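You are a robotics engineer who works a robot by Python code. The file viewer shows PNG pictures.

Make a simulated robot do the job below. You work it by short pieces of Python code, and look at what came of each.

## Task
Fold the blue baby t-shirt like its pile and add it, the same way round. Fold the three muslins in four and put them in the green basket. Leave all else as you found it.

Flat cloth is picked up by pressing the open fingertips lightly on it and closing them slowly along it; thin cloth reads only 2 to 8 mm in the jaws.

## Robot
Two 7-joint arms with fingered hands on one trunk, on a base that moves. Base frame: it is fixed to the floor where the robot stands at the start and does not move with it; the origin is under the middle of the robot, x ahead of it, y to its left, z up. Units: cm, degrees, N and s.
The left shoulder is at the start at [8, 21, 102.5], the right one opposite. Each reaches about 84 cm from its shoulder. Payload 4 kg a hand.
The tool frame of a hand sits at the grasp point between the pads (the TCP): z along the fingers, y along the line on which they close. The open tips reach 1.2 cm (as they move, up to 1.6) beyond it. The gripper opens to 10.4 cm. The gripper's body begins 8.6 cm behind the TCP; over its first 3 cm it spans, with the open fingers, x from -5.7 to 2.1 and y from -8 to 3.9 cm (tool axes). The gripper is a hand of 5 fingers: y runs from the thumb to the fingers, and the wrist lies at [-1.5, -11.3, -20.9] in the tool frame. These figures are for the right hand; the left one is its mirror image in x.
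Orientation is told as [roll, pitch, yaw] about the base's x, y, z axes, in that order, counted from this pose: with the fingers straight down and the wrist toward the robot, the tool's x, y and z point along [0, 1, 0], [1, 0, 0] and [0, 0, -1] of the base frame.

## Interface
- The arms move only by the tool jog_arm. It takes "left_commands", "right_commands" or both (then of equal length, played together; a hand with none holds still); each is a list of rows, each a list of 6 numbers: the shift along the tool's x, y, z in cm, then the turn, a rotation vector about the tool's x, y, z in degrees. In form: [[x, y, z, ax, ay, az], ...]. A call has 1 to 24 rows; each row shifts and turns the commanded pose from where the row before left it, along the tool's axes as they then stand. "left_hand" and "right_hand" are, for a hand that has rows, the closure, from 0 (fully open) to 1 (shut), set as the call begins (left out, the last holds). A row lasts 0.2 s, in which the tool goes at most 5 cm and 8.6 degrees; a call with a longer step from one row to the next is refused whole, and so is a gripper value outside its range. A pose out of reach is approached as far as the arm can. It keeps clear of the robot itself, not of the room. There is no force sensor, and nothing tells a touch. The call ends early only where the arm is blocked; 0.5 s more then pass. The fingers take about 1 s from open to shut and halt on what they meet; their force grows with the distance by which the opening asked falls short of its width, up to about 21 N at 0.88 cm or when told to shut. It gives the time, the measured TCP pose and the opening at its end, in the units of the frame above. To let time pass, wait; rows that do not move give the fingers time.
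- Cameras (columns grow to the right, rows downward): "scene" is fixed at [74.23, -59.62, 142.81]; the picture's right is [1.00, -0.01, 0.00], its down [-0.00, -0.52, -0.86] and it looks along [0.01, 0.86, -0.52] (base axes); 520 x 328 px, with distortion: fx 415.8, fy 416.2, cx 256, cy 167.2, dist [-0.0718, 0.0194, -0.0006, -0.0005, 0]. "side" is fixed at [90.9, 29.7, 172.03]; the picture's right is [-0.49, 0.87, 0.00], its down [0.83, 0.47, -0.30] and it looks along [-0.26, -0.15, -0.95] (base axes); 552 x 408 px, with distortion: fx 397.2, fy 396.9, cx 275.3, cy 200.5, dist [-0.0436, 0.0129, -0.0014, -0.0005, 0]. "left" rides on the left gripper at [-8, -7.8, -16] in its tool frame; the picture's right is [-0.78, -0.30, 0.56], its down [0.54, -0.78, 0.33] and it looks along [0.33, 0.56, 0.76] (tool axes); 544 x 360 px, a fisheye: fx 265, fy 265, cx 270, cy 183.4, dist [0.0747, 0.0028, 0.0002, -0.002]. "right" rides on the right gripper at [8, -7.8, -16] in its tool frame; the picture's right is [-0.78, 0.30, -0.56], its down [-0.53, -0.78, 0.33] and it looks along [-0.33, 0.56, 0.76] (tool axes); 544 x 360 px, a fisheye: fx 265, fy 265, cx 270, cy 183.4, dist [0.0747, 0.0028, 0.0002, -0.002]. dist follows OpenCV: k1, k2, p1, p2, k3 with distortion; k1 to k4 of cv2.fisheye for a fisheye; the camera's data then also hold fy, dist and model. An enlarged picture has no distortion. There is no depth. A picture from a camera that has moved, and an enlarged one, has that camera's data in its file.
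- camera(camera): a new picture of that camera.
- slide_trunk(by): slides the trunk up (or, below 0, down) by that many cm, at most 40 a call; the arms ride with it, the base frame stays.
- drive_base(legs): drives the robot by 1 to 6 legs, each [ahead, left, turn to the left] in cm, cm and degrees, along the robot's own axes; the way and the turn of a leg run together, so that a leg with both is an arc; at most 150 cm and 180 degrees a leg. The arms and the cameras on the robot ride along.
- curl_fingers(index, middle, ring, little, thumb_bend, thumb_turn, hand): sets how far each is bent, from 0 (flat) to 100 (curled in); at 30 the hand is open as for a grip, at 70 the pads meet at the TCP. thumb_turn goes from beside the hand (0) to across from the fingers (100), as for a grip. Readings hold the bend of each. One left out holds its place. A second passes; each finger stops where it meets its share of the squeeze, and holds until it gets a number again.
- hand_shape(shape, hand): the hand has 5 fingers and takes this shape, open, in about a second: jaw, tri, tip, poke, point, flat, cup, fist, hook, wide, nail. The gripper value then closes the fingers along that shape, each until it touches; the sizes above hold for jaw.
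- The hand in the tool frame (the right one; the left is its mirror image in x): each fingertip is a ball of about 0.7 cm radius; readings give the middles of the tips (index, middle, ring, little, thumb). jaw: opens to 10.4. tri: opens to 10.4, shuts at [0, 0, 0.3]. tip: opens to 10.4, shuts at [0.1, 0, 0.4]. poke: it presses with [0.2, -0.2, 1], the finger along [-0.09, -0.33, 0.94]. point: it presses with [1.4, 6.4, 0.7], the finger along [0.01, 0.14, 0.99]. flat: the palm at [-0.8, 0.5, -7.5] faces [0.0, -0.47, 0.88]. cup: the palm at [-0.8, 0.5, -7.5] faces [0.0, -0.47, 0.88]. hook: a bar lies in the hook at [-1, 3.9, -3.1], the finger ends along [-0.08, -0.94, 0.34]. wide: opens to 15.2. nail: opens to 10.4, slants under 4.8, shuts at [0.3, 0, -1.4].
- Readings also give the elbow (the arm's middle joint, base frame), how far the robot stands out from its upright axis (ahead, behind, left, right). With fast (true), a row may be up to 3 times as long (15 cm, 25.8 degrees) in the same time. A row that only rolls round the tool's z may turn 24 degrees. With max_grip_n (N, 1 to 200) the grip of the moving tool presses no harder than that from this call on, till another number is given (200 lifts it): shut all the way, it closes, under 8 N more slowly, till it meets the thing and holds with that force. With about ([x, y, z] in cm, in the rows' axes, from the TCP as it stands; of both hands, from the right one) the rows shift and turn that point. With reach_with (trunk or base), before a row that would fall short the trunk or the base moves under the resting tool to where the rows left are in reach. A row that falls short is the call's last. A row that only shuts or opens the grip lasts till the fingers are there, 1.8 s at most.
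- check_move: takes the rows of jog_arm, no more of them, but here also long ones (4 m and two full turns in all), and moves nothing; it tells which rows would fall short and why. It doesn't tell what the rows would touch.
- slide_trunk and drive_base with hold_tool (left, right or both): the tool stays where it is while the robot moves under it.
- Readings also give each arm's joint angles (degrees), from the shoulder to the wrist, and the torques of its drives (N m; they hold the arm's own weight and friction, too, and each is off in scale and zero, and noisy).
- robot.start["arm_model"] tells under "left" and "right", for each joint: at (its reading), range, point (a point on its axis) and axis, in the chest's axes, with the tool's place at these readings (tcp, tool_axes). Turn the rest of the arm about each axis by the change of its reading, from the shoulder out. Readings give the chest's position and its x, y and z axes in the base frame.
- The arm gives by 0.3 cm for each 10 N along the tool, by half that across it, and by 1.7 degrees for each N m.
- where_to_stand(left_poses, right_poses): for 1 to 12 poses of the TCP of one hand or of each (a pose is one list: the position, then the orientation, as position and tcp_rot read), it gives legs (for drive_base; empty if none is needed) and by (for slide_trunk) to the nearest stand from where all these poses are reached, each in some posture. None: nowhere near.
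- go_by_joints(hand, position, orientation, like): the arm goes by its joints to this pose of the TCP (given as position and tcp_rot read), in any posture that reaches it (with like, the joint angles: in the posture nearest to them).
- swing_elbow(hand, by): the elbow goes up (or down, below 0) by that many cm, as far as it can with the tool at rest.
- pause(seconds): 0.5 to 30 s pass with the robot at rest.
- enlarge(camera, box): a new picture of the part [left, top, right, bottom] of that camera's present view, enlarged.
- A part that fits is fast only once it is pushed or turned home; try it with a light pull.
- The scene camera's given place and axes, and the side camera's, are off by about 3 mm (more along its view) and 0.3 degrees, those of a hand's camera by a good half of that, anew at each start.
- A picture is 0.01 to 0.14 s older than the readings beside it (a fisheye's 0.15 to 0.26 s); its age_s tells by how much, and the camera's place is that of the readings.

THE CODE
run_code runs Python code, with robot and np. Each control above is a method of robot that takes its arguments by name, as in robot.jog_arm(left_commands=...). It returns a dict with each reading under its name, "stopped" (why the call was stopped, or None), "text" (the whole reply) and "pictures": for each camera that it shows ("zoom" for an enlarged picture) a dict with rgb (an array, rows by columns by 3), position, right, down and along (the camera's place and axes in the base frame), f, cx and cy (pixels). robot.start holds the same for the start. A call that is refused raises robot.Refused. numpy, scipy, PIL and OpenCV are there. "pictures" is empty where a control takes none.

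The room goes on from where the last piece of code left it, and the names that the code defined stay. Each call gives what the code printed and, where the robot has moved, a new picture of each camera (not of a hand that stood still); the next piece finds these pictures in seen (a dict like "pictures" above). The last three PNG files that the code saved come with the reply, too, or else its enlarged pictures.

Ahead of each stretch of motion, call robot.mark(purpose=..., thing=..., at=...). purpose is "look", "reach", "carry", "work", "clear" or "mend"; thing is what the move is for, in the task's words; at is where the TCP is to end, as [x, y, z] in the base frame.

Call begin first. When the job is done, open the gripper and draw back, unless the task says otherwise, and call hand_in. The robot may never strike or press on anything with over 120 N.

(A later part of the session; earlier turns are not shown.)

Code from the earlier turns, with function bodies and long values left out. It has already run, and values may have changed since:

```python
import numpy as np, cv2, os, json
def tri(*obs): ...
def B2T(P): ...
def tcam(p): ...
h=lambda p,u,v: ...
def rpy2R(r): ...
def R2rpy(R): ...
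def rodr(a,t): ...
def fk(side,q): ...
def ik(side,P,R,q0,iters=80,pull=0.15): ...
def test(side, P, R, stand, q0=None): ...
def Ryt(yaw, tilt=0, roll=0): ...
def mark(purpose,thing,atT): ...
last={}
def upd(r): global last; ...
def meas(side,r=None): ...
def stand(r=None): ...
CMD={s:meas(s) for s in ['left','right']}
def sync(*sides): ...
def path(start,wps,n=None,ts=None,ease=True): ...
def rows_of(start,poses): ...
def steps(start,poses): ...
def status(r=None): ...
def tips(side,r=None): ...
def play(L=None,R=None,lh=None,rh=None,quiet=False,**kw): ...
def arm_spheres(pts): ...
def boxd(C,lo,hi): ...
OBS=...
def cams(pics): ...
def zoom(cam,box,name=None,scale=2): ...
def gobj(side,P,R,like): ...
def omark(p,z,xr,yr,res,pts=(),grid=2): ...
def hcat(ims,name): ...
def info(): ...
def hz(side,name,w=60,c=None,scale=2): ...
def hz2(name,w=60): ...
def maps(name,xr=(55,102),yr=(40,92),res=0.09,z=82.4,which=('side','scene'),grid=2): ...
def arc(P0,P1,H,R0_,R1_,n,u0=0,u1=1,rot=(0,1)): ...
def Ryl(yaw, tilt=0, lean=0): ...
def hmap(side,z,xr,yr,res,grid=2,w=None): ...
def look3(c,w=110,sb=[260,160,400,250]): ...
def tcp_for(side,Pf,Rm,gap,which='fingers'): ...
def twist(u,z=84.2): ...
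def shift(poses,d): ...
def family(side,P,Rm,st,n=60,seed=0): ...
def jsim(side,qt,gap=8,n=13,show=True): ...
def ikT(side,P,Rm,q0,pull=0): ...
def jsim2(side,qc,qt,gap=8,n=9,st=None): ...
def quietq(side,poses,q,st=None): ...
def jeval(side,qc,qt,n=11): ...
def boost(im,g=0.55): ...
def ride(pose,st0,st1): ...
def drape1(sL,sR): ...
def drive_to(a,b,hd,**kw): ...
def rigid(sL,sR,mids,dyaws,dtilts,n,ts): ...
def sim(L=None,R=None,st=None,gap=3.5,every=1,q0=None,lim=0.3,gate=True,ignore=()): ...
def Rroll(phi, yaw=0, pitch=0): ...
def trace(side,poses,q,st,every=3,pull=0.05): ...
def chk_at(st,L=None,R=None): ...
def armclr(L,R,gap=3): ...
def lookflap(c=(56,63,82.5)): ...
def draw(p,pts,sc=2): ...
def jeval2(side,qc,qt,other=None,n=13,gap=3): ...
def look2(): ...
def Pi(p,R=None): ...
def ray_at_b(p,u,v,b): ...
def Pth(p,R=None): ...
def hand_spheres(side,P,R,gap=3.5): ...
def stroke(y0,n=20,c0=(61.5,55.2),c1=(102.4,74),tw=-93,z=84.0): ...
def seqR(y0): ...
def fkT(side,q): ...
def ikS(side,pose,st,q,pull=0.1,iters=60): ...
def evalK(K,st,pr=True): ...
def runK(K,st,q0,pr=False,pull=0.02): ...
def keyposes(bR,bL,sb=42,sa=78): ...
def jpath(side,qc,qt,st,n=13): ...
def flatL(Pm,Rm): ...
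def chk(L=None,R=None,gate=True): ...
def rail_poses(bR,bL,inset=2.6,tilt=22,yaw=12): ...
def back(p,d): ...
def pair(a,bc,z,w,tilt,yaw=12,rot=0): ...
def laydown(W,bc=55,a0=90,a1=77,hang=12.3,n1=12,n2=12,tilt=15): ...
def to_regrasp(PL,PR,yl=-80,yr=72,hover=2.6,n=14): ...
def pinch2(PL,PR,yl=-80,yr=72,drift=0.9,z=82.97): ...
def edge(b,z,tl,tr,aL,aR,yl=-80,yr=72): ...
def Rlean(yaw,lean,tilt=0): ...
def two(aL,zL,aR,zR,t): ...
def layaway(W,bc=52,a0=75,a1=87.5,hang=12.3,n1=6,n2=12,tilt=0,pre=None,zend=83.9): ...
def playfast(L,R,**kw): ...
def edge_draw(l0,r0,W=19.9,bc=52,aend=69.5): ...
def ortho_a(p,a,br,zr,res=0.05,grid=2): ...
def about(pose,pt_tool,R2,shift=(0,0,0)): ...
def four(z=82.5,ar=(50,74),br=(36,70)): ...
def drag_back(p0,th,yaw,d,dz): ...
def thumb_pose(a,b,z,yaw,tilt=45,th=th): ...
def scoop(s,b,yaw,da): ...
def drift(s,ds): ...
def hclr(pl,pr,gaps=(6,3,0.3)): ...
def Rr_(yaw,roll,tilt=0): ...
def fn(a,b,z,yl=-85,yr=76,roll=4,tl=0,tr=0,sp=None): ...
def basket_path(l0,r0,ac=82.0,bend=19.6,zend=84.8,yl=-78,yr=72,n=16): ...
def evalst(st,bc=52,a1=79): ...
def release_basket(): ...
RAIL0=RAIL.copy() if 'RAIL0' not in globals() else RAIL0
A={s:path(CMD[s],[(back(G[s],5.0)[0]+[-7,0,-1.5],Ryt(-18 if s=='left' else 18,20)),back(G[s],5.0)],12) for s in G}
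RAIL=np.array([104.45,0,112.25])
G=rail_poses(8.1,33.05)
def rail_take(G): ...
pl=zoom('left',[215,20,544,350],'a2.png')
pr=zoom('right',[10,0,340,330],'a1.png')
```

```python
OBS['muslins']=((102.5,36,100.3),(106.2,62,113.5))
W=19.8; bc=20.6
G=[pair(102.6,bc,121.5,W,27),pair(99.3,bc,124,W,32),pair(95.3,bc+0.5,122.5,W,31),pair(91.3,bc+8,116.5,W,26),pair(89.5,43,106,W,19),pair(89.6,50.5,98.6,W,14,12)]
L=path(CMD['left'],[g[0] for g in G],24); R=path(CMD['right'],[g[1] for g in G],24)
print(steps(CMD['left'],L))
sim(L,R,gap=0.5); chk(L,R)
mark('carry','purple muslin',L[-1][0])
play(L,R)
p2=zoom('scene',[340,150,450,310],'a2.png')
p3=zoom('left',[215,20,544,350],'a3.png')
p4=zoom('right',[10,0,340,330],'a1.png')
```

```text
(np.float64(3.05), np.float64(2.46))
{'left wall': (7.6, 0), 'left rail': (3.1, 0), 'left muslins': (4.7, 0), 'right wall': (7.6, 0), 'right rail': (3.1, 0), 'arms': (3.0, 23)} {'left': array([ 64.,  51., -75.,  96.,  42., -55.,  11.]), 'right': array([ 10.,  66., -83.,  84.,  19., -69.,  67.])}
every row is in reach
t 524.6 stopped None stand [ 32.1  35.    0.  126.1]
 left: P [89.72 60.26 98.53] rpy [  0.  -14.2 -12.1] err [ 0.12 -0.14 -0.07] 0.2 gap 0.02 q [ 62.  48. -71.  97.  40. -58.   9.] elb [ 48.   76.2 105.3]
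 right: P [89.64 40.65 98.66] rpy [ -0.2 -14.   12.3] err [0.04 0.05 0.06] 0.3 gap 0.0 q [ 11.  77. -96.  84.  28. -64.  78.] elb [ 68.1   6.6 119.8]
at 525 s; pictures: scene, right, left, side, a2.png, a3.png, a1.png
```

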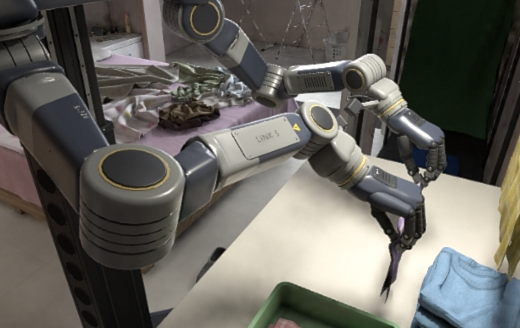

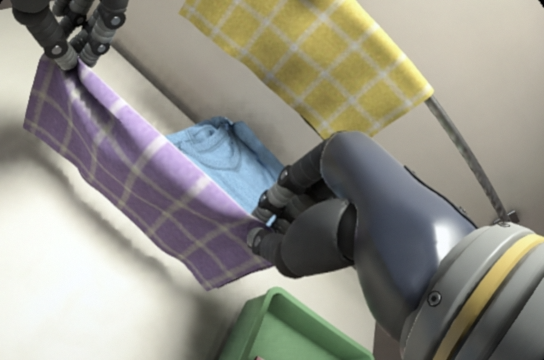

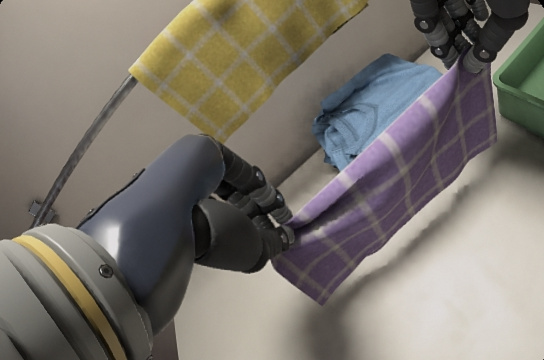

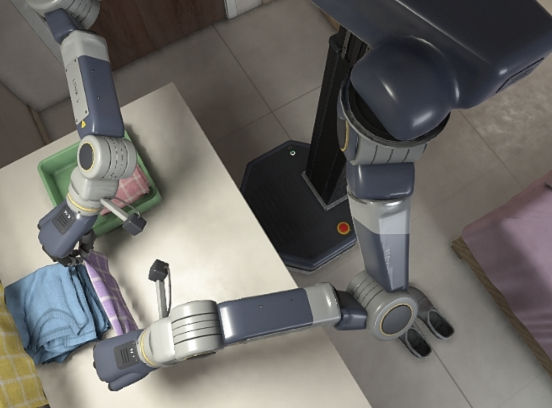

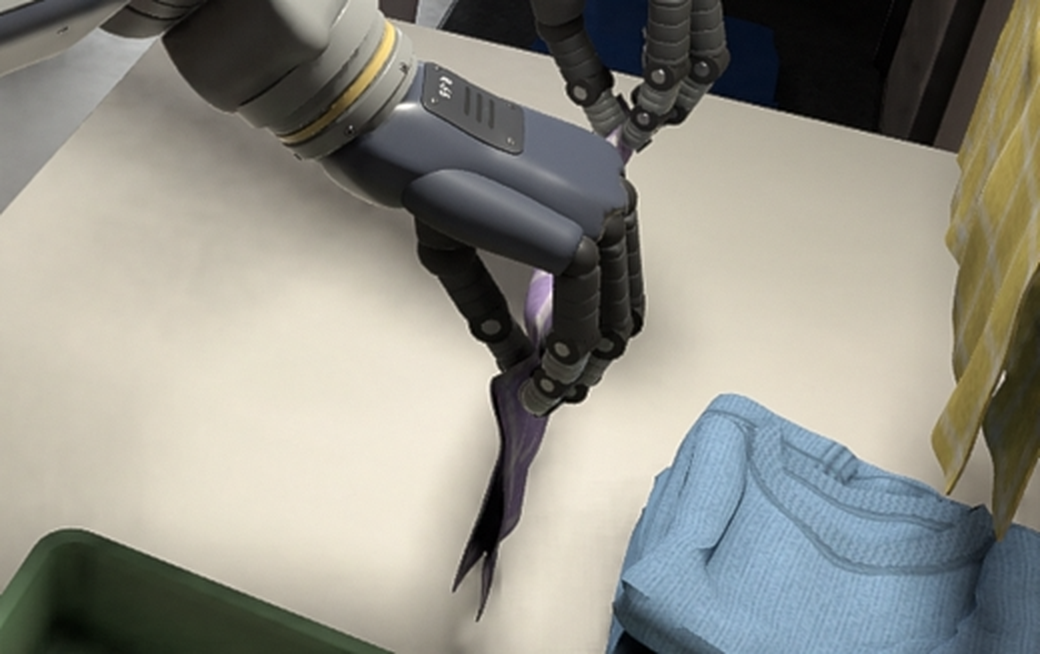

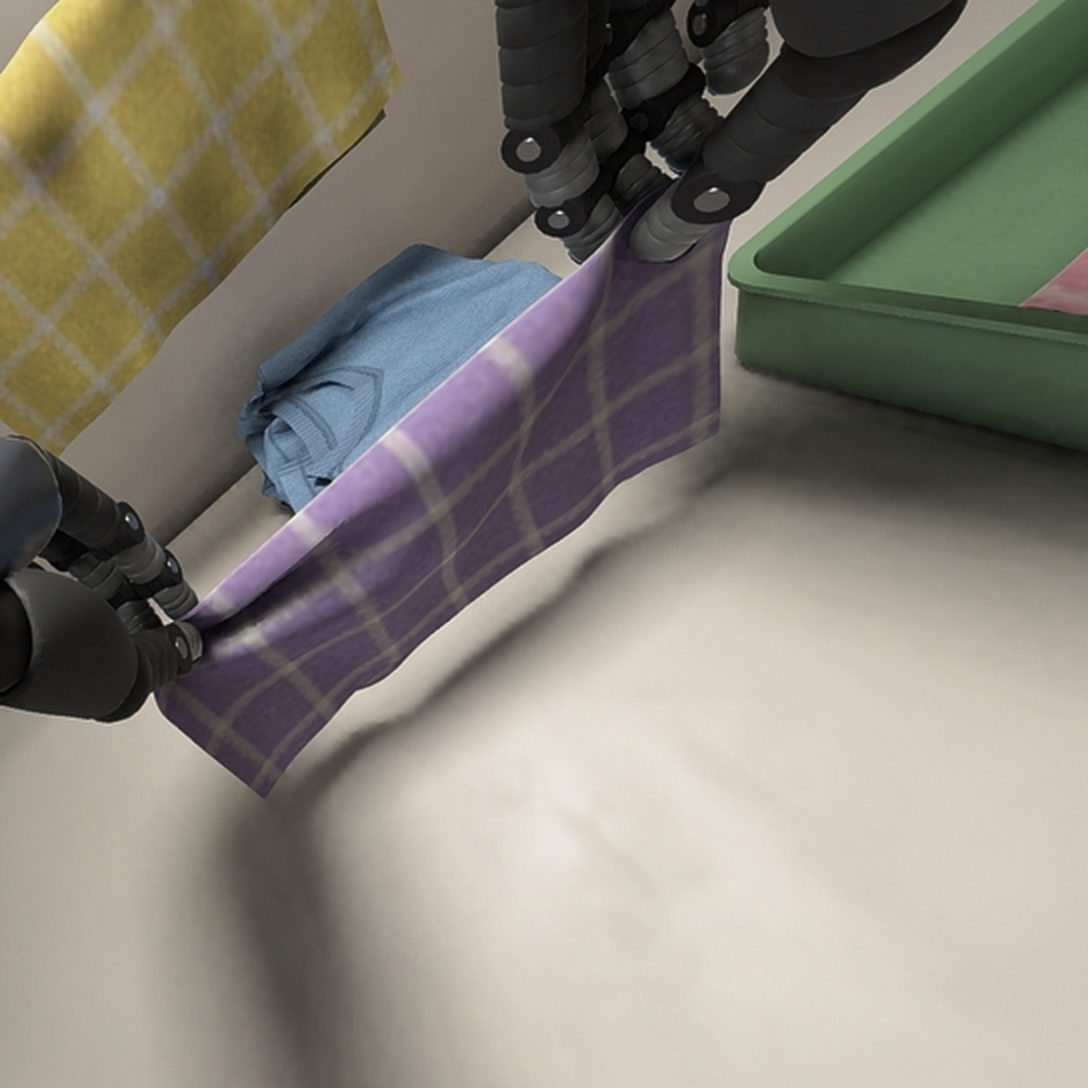

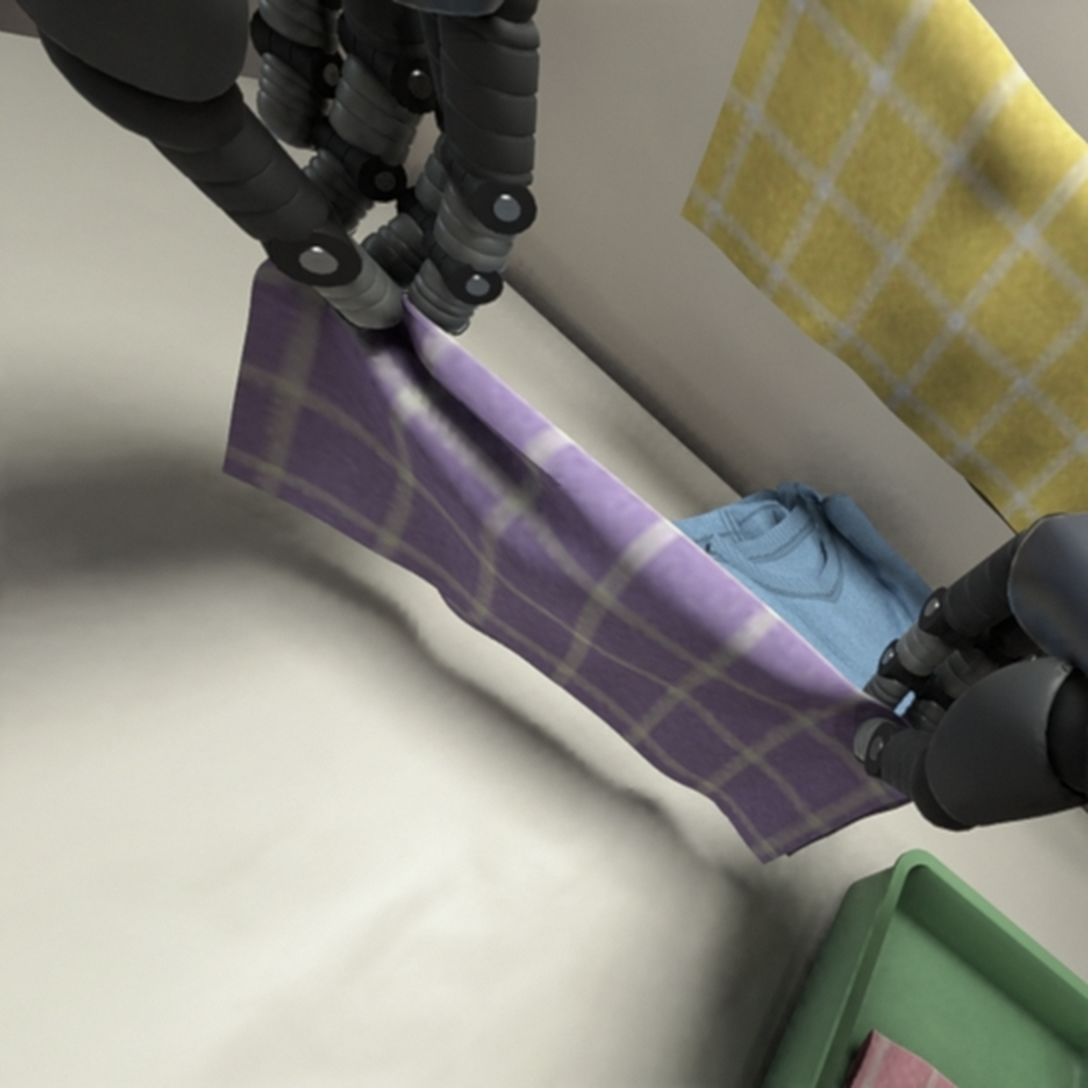

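```python
print(tri(h(p3,265,798),h(p4,223,469)),tri(h(p3,720,432),h(p4,765,863)),tri(h(p3,463,608),h(p4,561,682)),tri(h(p3,395,668),h(p4,480,625)),tri(h(p3,615,487),h(p4,700,795)))
print([ray_at_b(*h(p2,u,v),38.2).round(1) for u,v in [(453,592),(478,620)]])
def laydown2(W,bc,a0,a1,hang,tilt=10,yl=-11,yr=13,n=14):
    z0=82+hang
    def g(a,z,t): return (np.array([a,bc+W/2,z]),Ryt(yl,t)),(np.array([a,bc-W/2,z]),Ryt(yr,t))
    w=[g(a0,z0+1.0,14),g(a0-2.0,z0-0.7,14),g(a0-4.6,z0-2.8,13),g(a0-8.6,z0-6.8,tilt+1),g(a1+0.8,84.3,tilt),g(a1,83.9,tilt)]
    return [path(CMD[s],[x[j] for x in w],n) for j,s in enumerate(('left','right'))]
L,R=laydown2(19.8,50.7,89.8,76.8,12.2)
sim(L,R,gap=0.5,gate=False); chk(L,R,gate=False)
print([p[0].round(1)[[0,2]].tolist() for p in L])
```

```text
(array([87.2, 63.1, 89.3]), [0.08, 0.08]) (array([89.1, 38.6, 86.6]), [0.07, 0.07]) (array([89.7, 51. , 87.1]), [0.04, 0.04]) (array([89.7, 55.1, 86.4]), [0.01, 0.01]) (array([89.3, 43.2, 87.7]), [0.17, 0.17])
[array([88.8, 38.2, 86.4]), array([90.1, 38.2, 85.4])]
{'left margin': (16.6, 9), 'left table': (3.4, 13), 'left pile': (7.9, 3), 'right table': (3.4, 13), 'right pile': (6.3, 4), 'right rim near': (4.1, 13), 'right rim far': (7.3, 4), 'right rim left': (2.4, 13), 'arms': (2.6, 13)} {'left': array([ 71.,  -9., -44., 103.,  26., -62., -45.]), 'right': array([ 17.,  38., -96.,  90.,  -7., -69.,  74.])}
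every row is in reach
[[89.7, 97.6], [89.8, 96.4], [89.8, 95.3], [88.9, 94.2], [87.3, 93.1], [85.9, 92.0], [84.5, 90.7], [83.2, 89.4], [81.9, 88.1], [80.7, 86.9], [79.5, 85.8], [78.5, 84.9], [77.6, 84.3], [76.8, 83.9]]
at 525 s; pictures: scene, side
```

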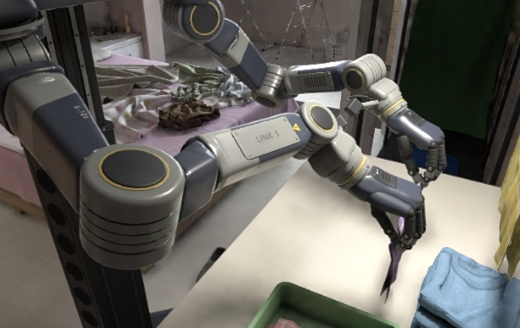

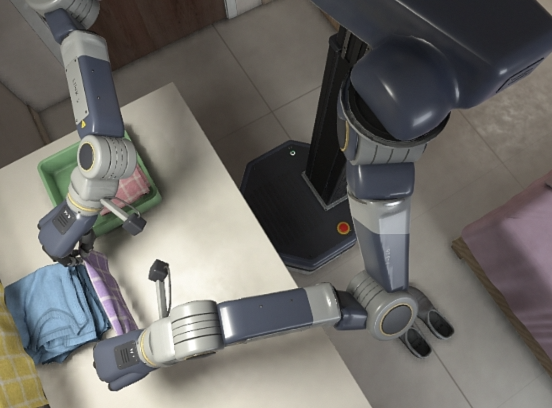

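```python
def laydown3(W,bc,a1=76.8,tilt=10,yl=-11,yr=13,n=15,dz=0):
    def g(a,z,t): return (np.array([a,bc+W/2,z]),Ryt(yl,t)),(np.array([a,bc-W/2,z]),Ryt(yr,t))
    w=[g(90.6,96.9+dz,12),g(89.2,95.0+dz,11),g(86.8,93.3+dz,11),g(84.3,91.1+dz*.7,11),g(80.9,87.7,tilt),g(a1+0.8,84.3,tilt),g(a1,83.9,tilt)]
    return [path(CMD[s],[x[j] for x in w],n) for j,s in enumerate(('left','right'))]
L,R=laydown3(19.9,50.7)
sim(L,R,gap=0.5); chk(L,R)
mark('work','purple muslin',L[-1][0])
play(L,R)
p1=zoom('side',[60,200,260,370],'a1.png')
p2=zoom('scene',[300,190,430,310],'a2.png')
p3=zoom('left',[215,20,544,350],'a3.png'); p4=zoom('right',[10,0,340,330])
```

```text
{'left margin': (13.6, 10), 'left table': (3.4, 14), 'right table': (3.4, 14), 'right pile': (6.4, 4), 'right rim near': (4.0, 14), 'right rim far': (7.6, 4), 'right rim left': (2.4, 14), 'arms': (2.7, 14)} {'left': array([ 71.,  -9., -44., 103.,  26., -62., -45.]), 'right': array([ 17.,  38., -96.,  90.,  -6., -69.,  74.])}
every row is in reach
t 528.3 stopped None stand [ 32.   35.    0.  126.1]
 left: P [76.86 60.55 83.89] rpy [ -0.3 -10.  -10.9] err [ 0.06 -0.1  -0.01] 0.3 gap 0.02 q [ 104.   35. -114.  104.   29.  -41.    3.] elb [ 33.5  72.6 101.8]
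 right: P [76.94 40.71 83.79] rpy [-0.1 -9.9 12.8] err [ 0.14 -0.04 -0.11] 0.3 gap 0.0 q [  11.   58. -112.   90.    6.  -69.   96.] elb [ 65.    7.1 111. ]
at 528 s; pictures: scene, right, left, side, a1.png, a2.png, a3.png
```

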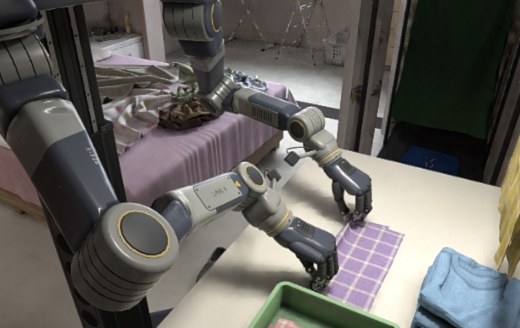

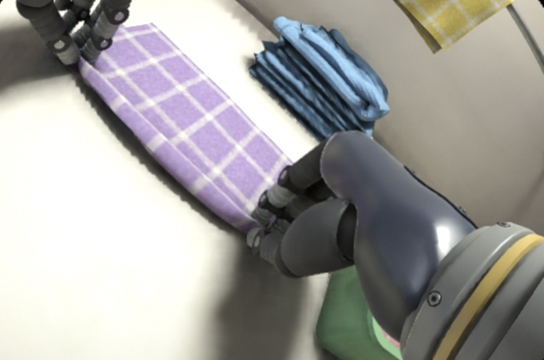

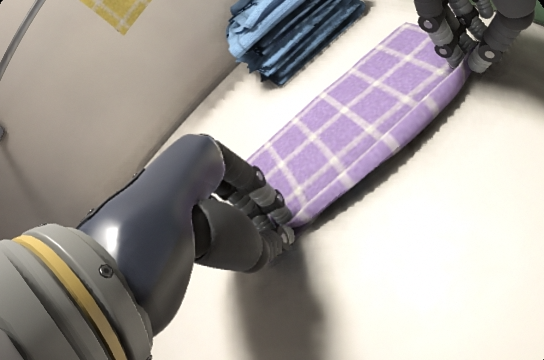

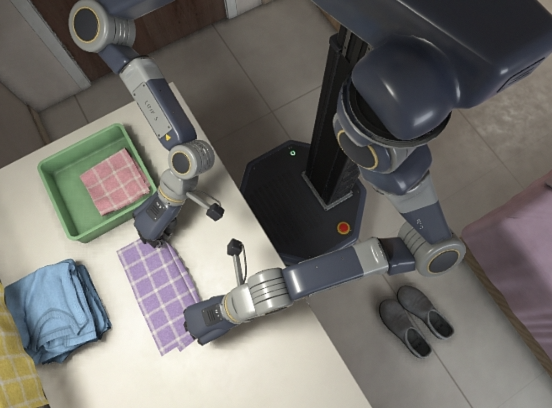

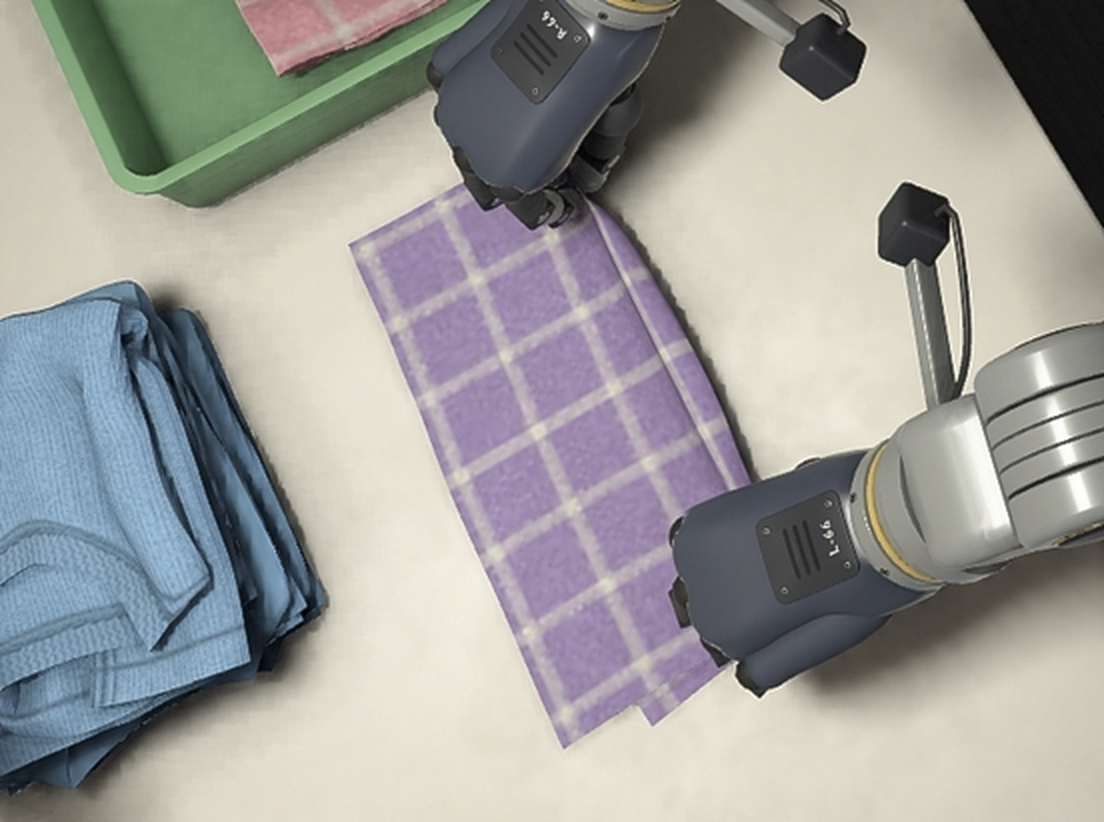

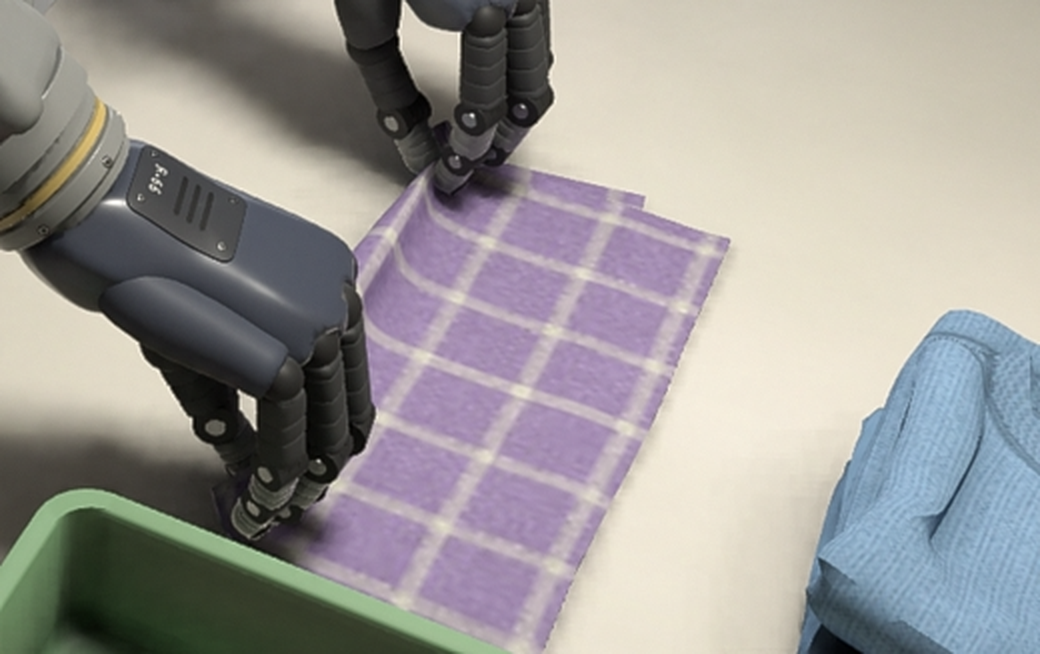

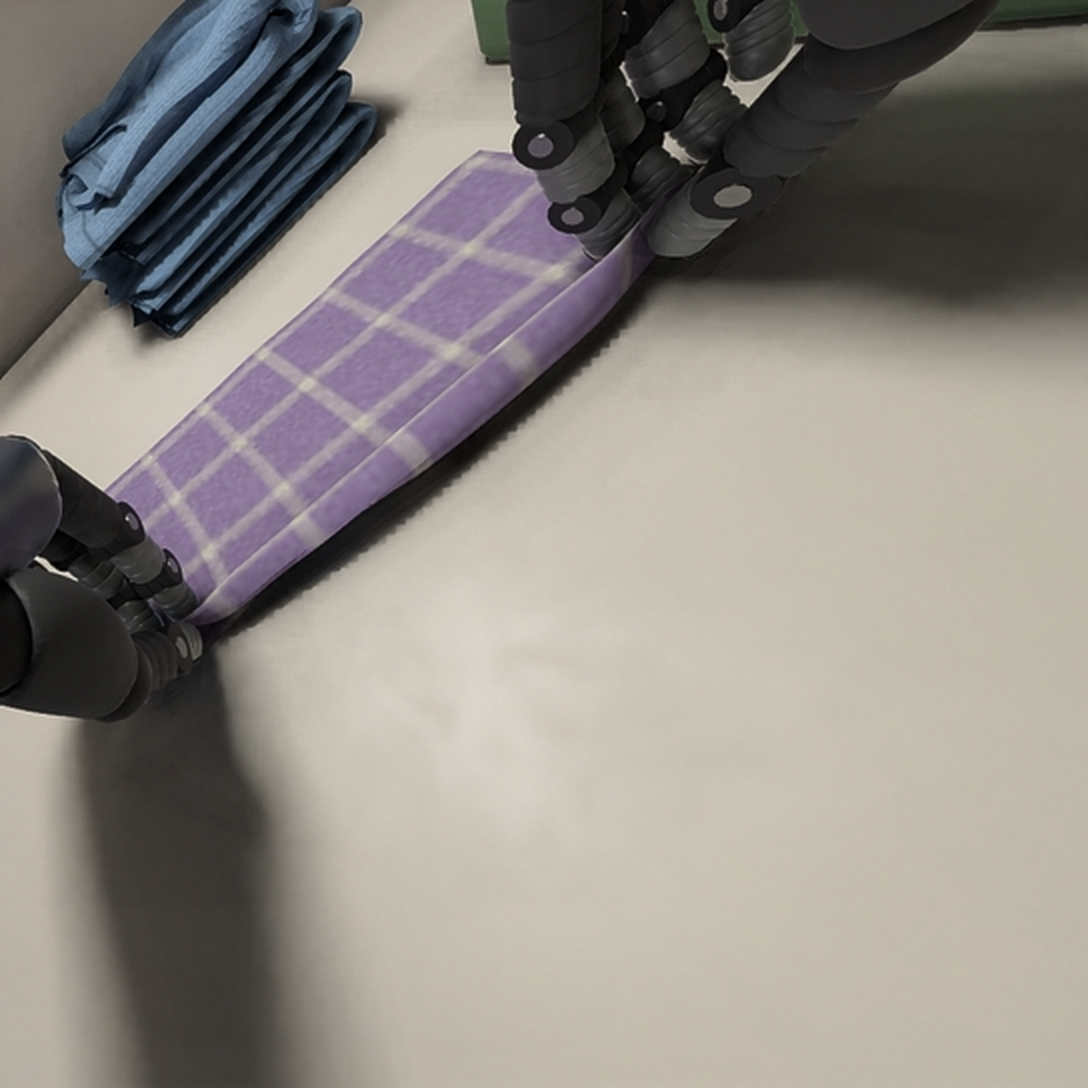

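```python
W=19.9; bc=50.7
def g(a,z,t,yl=-11,yr=13): return (np.array([a,bc+W/2,z]),Ryt(yl,t)),(np.array([a,bc-W/2,z]),Ryt(yr,t))
w1=[g(76.8,88,8),g(75.8,93.5,6),g(74.6,97.2,5)]
w2=[g(75.6,95.2,4),g(77.8,93.4,3),g(80.2,91.1,2),g(83.4,87.6,0),g(86.3,84.3,-1),g(87.0,83.9,-1)]
out=[]
for j,s in enumerate(('left','right')):
    A=path(CMD[s],[x[j] for x in w1],9); A+=[A[-1]]*2; out.append(A+path(A[-1],[x[j] for x in w2],13))
L,R=out
sim(L,R,gap=0.5); chk(L,R)
mark('mend','purple muslin',L[-1][0])
play(L,R)
p1=zoom('side',[60,200,260,370],'a1.png')
p2=zoom('scene',[300,190,430,310],'a2.png')
p3=zoom('left',[215,20,544,360]); p4=zoom('right',[0,0,340,360]); ps=p1
four(82.4,(70,94),(34,68))
```

```text
{'left margin': (9.6, 0), 'left table': (3.9, 23), 'left pile': (5.5, 23), 'right table': (3.9, 23), 'right pile': (3.0, 23), 'right rim near': (4.9, 0), 'right rim far': (3.2, 23), 'right rim left': (2.5, 23), 'arms': (1.4, 23)} {'left': array([ 60.,  53., -94.,  80.,  44., -47.,  18.]), 'right': array([  5.,  56., -85.,  65.,  26., -59.,  60.])}
every row is in reach
t 533.6 stopped None stand [ 32.1  35.1   0.  126.1]
 left: P [87.23 60.55 83.87] rpy [ -0.2   0.9 -11. ] err [ 0.23 -0.1  -0.03] 0.2 gap 0.02 q [ 61.  48. -87.  81.  41. -51.  12.] elb [ 48.4  76.3 106. ]
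 right: P [87.07 40.67 83.8 ] rpy [-0.2  1.2 13. ] err [ 0.07 -0.08 -0.1 ] 0.3 gap 0.0 q [  5.  65. -99.  66.  34. -55.  70.] elb [ 66.4   9.9 113.3]
at 534 s; pictures: scene, right, left, side, a1.png, a2.png, o.png
```

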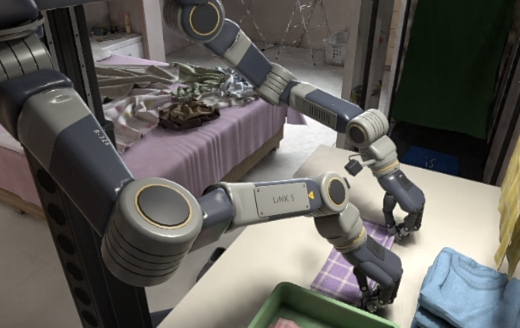

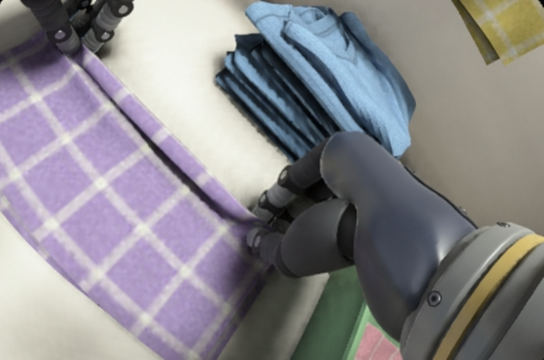

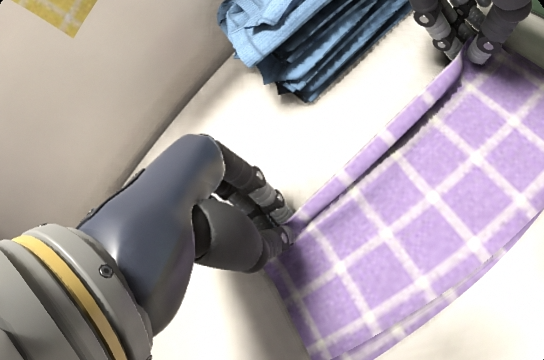

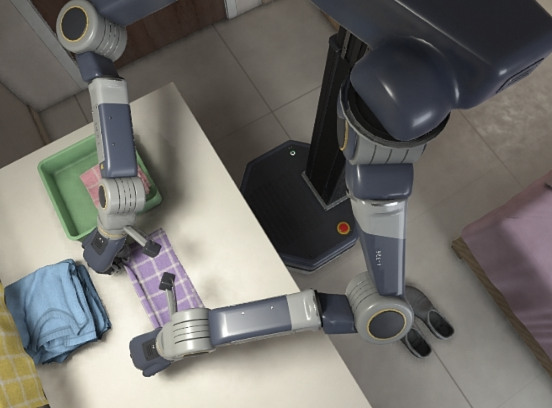

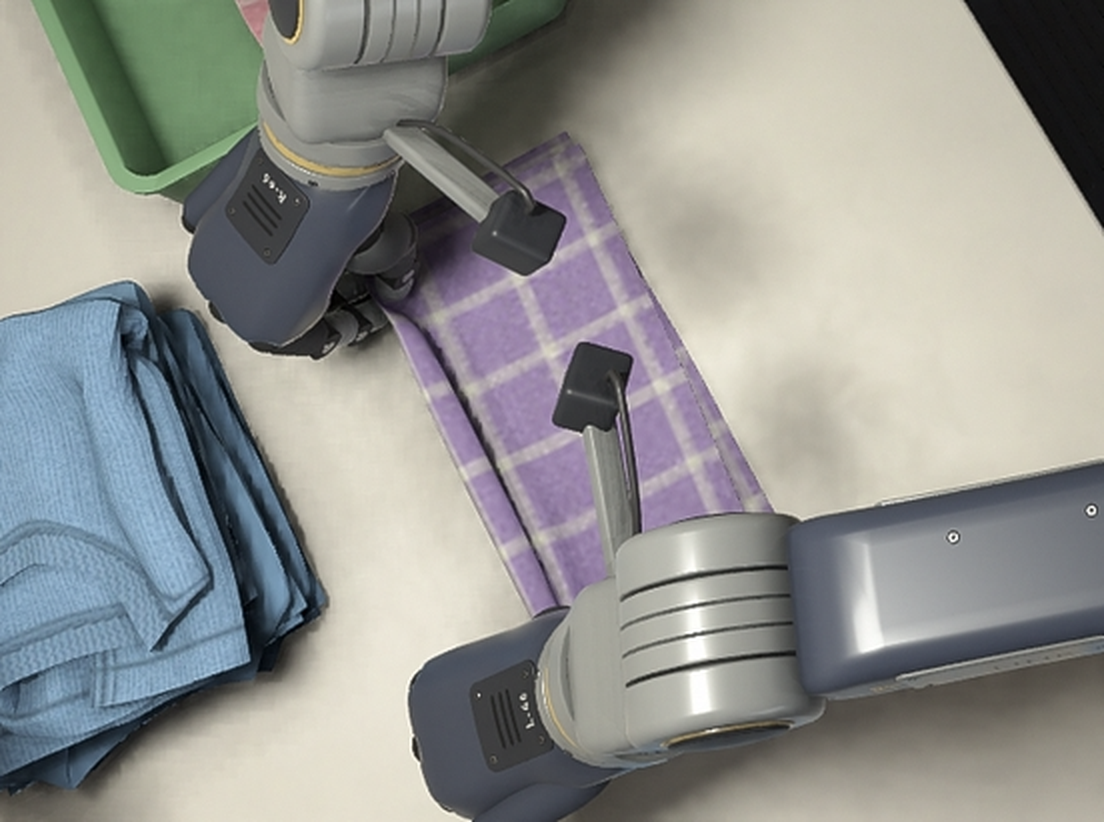

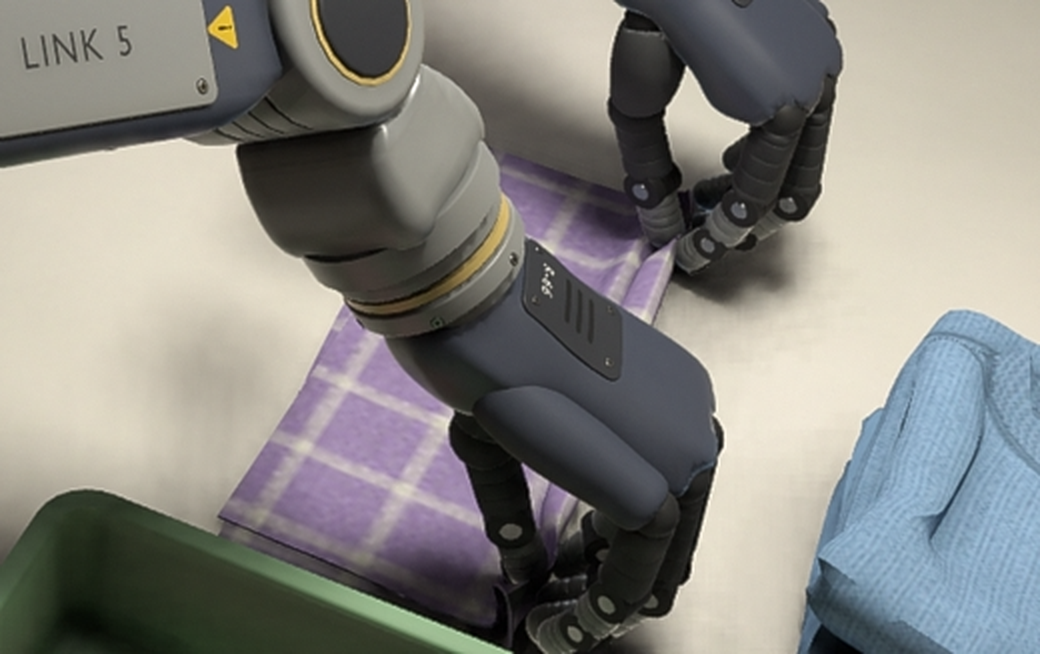

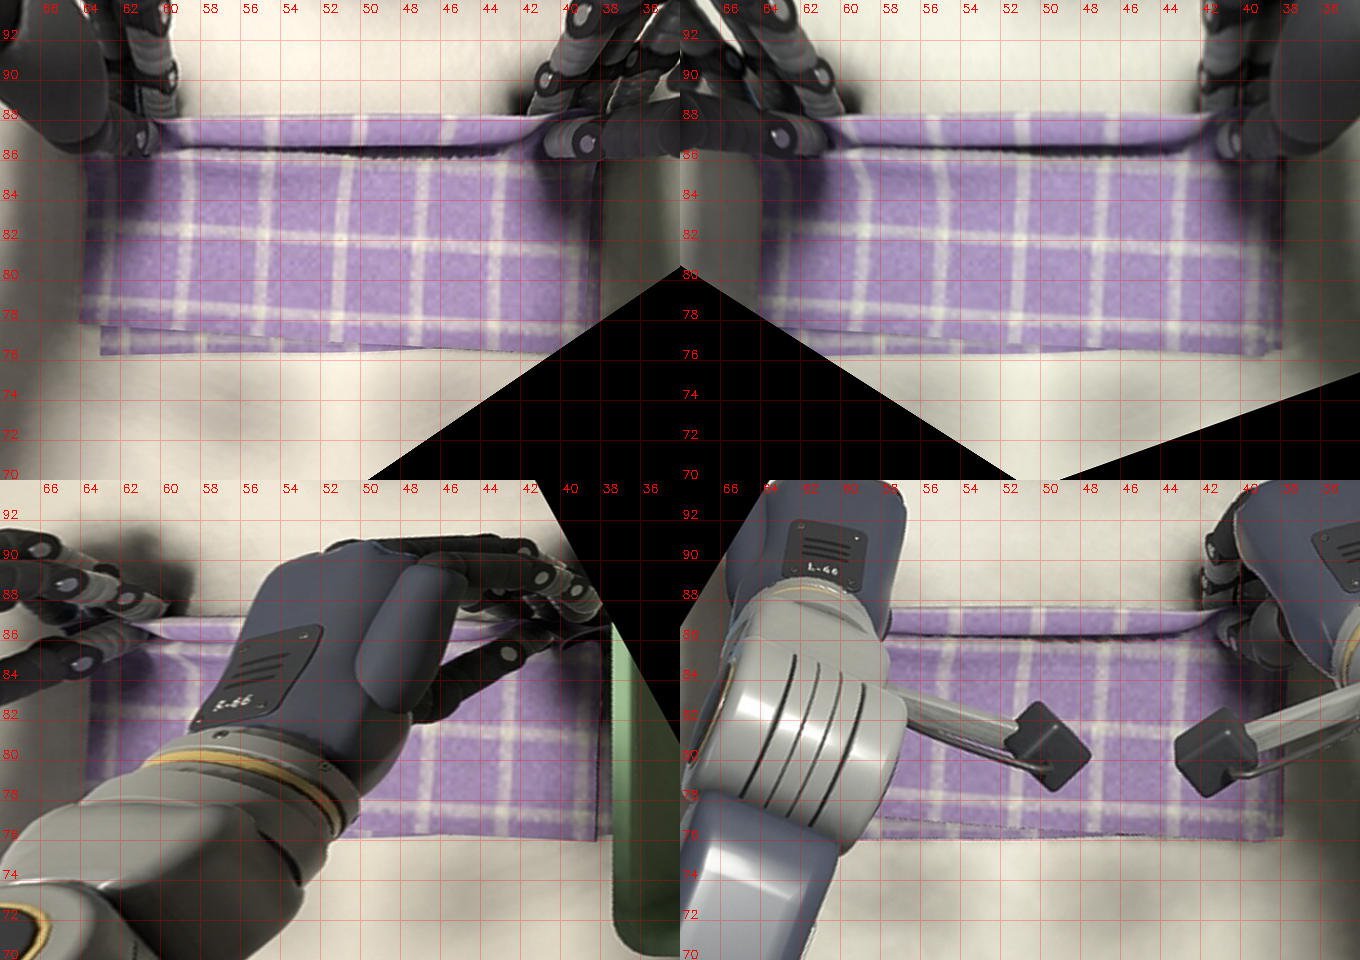

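```python
def to_middle(aL,aR,b,zh=85.0):
    l0,r0=CMD['left'],CMD['right']
    eL=(np.array([aL,b,zh]),Rr_(-85,3)); eR=(np.array([aR,b,zh]),Rr_(78,-3))
    off=[(0.05,0,0.1),(0.3,0,0.35),(0.55,0,0.9),(0.7,0,1.8)]
    L=[(l0[0]+np.array(o),l0[1]) for o in off]; R=[(r0[0]+np.array(o),r0[1]) for o in off]
    L2=path(L[-1],[((aL+0.3,b+8.6,88),Ryt(-32,2)),((aL+0.4,b+4,87.6),Rr_(-66,3)),eL],14); R2=path(R[-1],[((aR+4,b-9.6,88),Ryt(34,2)),((aR-0.3,b-4.8,87.4),Rr_(62,-3)),eR],14)
    return L,R,L2,R2
L,R,L2,R2=to_middle(87.2,78.95,50.8)
sim(L,R,gap=2.8); sim(L+L2,R+R2,gap=6.1,gate=False); chk(L+L2,R+R2)
```

```text
{'left table': (4.0, 0), 'left pile': (4.6, 3), 'right table': (4.0, 0), 'right pile': (1.7, 3), 'right rim far': (3.0, 1), 'right rim left': (2.7, 0), 'arms': (1.4, 3)} {'left': array([ 59.,  47., -83.,  81.,  41., -54.,  11.]), 'right': array([  5.,  62., -91.,  66.,  32., -58.,  63.])}
{'left table': (4.0, 0), 'left pile': (0.2, 12), 'right table': (4.0, 0), 'right pile': (0.9, 3), 'right rim near': (6.4, 10), 'right rim far': (3.0, 1), 'right rim left': (2.9, 1), 'arms': (1.1, 17)} {'left': array([ 32.,  58., -72.,  47.,  92., -74., -79.]), 'right': array([ -0.,  58., -85.,  62.,  69., -43., -20.])}
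every row is in reach
at 534 s; pictures: scene, side
```

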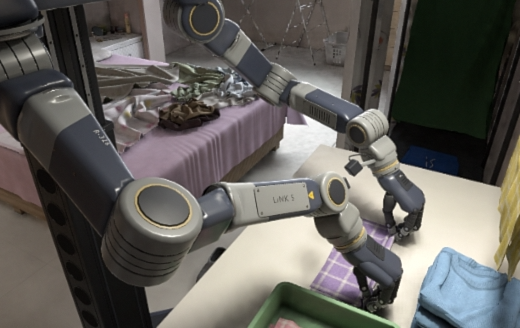

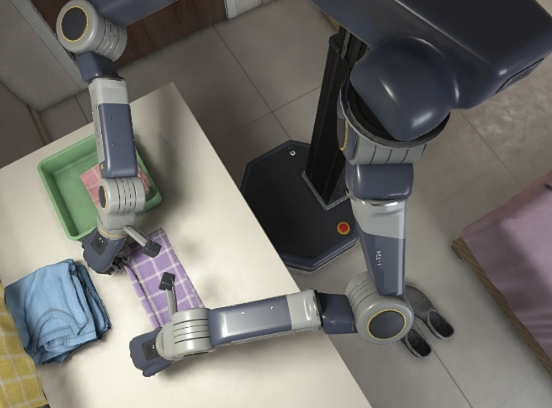

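```python
def to_middle(aL,aR,b,zh=85.0):
    l0,r0=CMD['left'],CMD['right']
    eL=(np.array([aL,b,zh]),Rr_(-86,2)); eR=(np.array([aR,b,zh]),Rr_(78,-4))
    off=[(0.05,0,0.1),(0.25,0,0.35),(0.4,0,0.9),(0.4,0,1.8)]
    L=[(l0[0]+np.array(o),l0[1]) for o in off]; R=[(r0[0]+np.array(o),r0[1]) for o in off]
    L2=path(L[-1],[((aL-1.0,b+9.3,88.2),Ryt(-34,2)),((aL-0.8,b+5,88),Rr_(-70,2)),eL],14); R2=path(R[-1],[((aR+2.5,b-9.6,88),Ryt(34,2)),((aR-1.2,b-5,87.4),Rr_(62,-4)),eR],14)
    return L,R,L2,R2
L,R,L2,R2=to_middle(87.1,78.85,50.8)
sim(L+L2[:8],R+R2[:8],gap=2.8); sim(L2[8:],R2[8:],gap=6.1); chk(L+L2,R+R2)
mark('clear','purple muslin',L[-1][0])
play(L+L2[:8],R+R2[:8],lh=0.82,rh=0.82,quiet=True)
mark('reach','purple muslin',L2[-1][0]-[0,0,2])
play(L2[8:],R2[8:],lh=0.6,rh=0.6)
print(tips('left').round(1),tips('right').round(1))
p1=zoom('side',[60,200,260,370]); ps=p1
p2=zoom('scene',[300,190,430,310],'a2.png')
p3=zoom('left',[215,100,544,360]); p4=zoom('right',[130,80,340,360],'a1.png')
four(82.6,(70,94),(34,68))
```

```text
{'left table': (4.0, 0), 'left pile': (3.7, 11), 'right table': (4.0, 0), 'right pile': (2.0, 2), 'right rim near': (6.6, 10), 'right rim far': (3.0, 1), 'right rim left': (2.7, 0), 'arms': (1.4, 3)} {'left': array([ 55.,  54., -78.,  71.,  81., -63., -49.]), 'right': array([ 17.,  57., -94.,  86.,  39., -49.,  27.])}
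{'left table': (5.0, 5), 'left pile': (1.7, 5), 'right table': (5.0, 5), 'right rim near': (6.9, 0), 'right rim left': (6.7, 0), 'arms': (1.0, 4)} {'left': array([ 33.,  59., -77.,  48.,  96., -72., -80.]), 'right': array([  0.,  64., -95.,  63.,  74., -37., -16.])}
every row is in reach
t 539.6 stopped None stand [ 32.1  35.1   0.  126.1]
 left: P [87.21 50.78 84.91] rpy [ -2.    0.1 -85.9] err [ 0.11 -0.02 -0.09] 0.1 gap 5.95 q [ 33.  60. -77.  49.  96. -71. -80.] elb [ 60.1  71.7 110.5]
 right: P [78.98 50.9  84.96] rpy [-4.1 -0.7 78.1] err [ 0.13  0.1  -0.04] 0.2 gap 5.99 q [  -2.   74. -111.   64.   88.  -26.  -12.] elb [ 69.   13.1 118.7]
[[86.9 47.  84.5]
 [88.6 47.2 84.4]
 [90.2 47.2 84.9]
 [91.8 47.2 86. ]
 [87.  54.6 84.6]] [[79.2 54.6 84.6]
 [80.8 54.3 84.7]
 [82.4 54.1 85.2]
 [83.9 53.9 86.5]
 [78.2 47.3 84.6]]
at 540 s; pictures: scene, right, left, side, a2.png, a1.png, o.png
```

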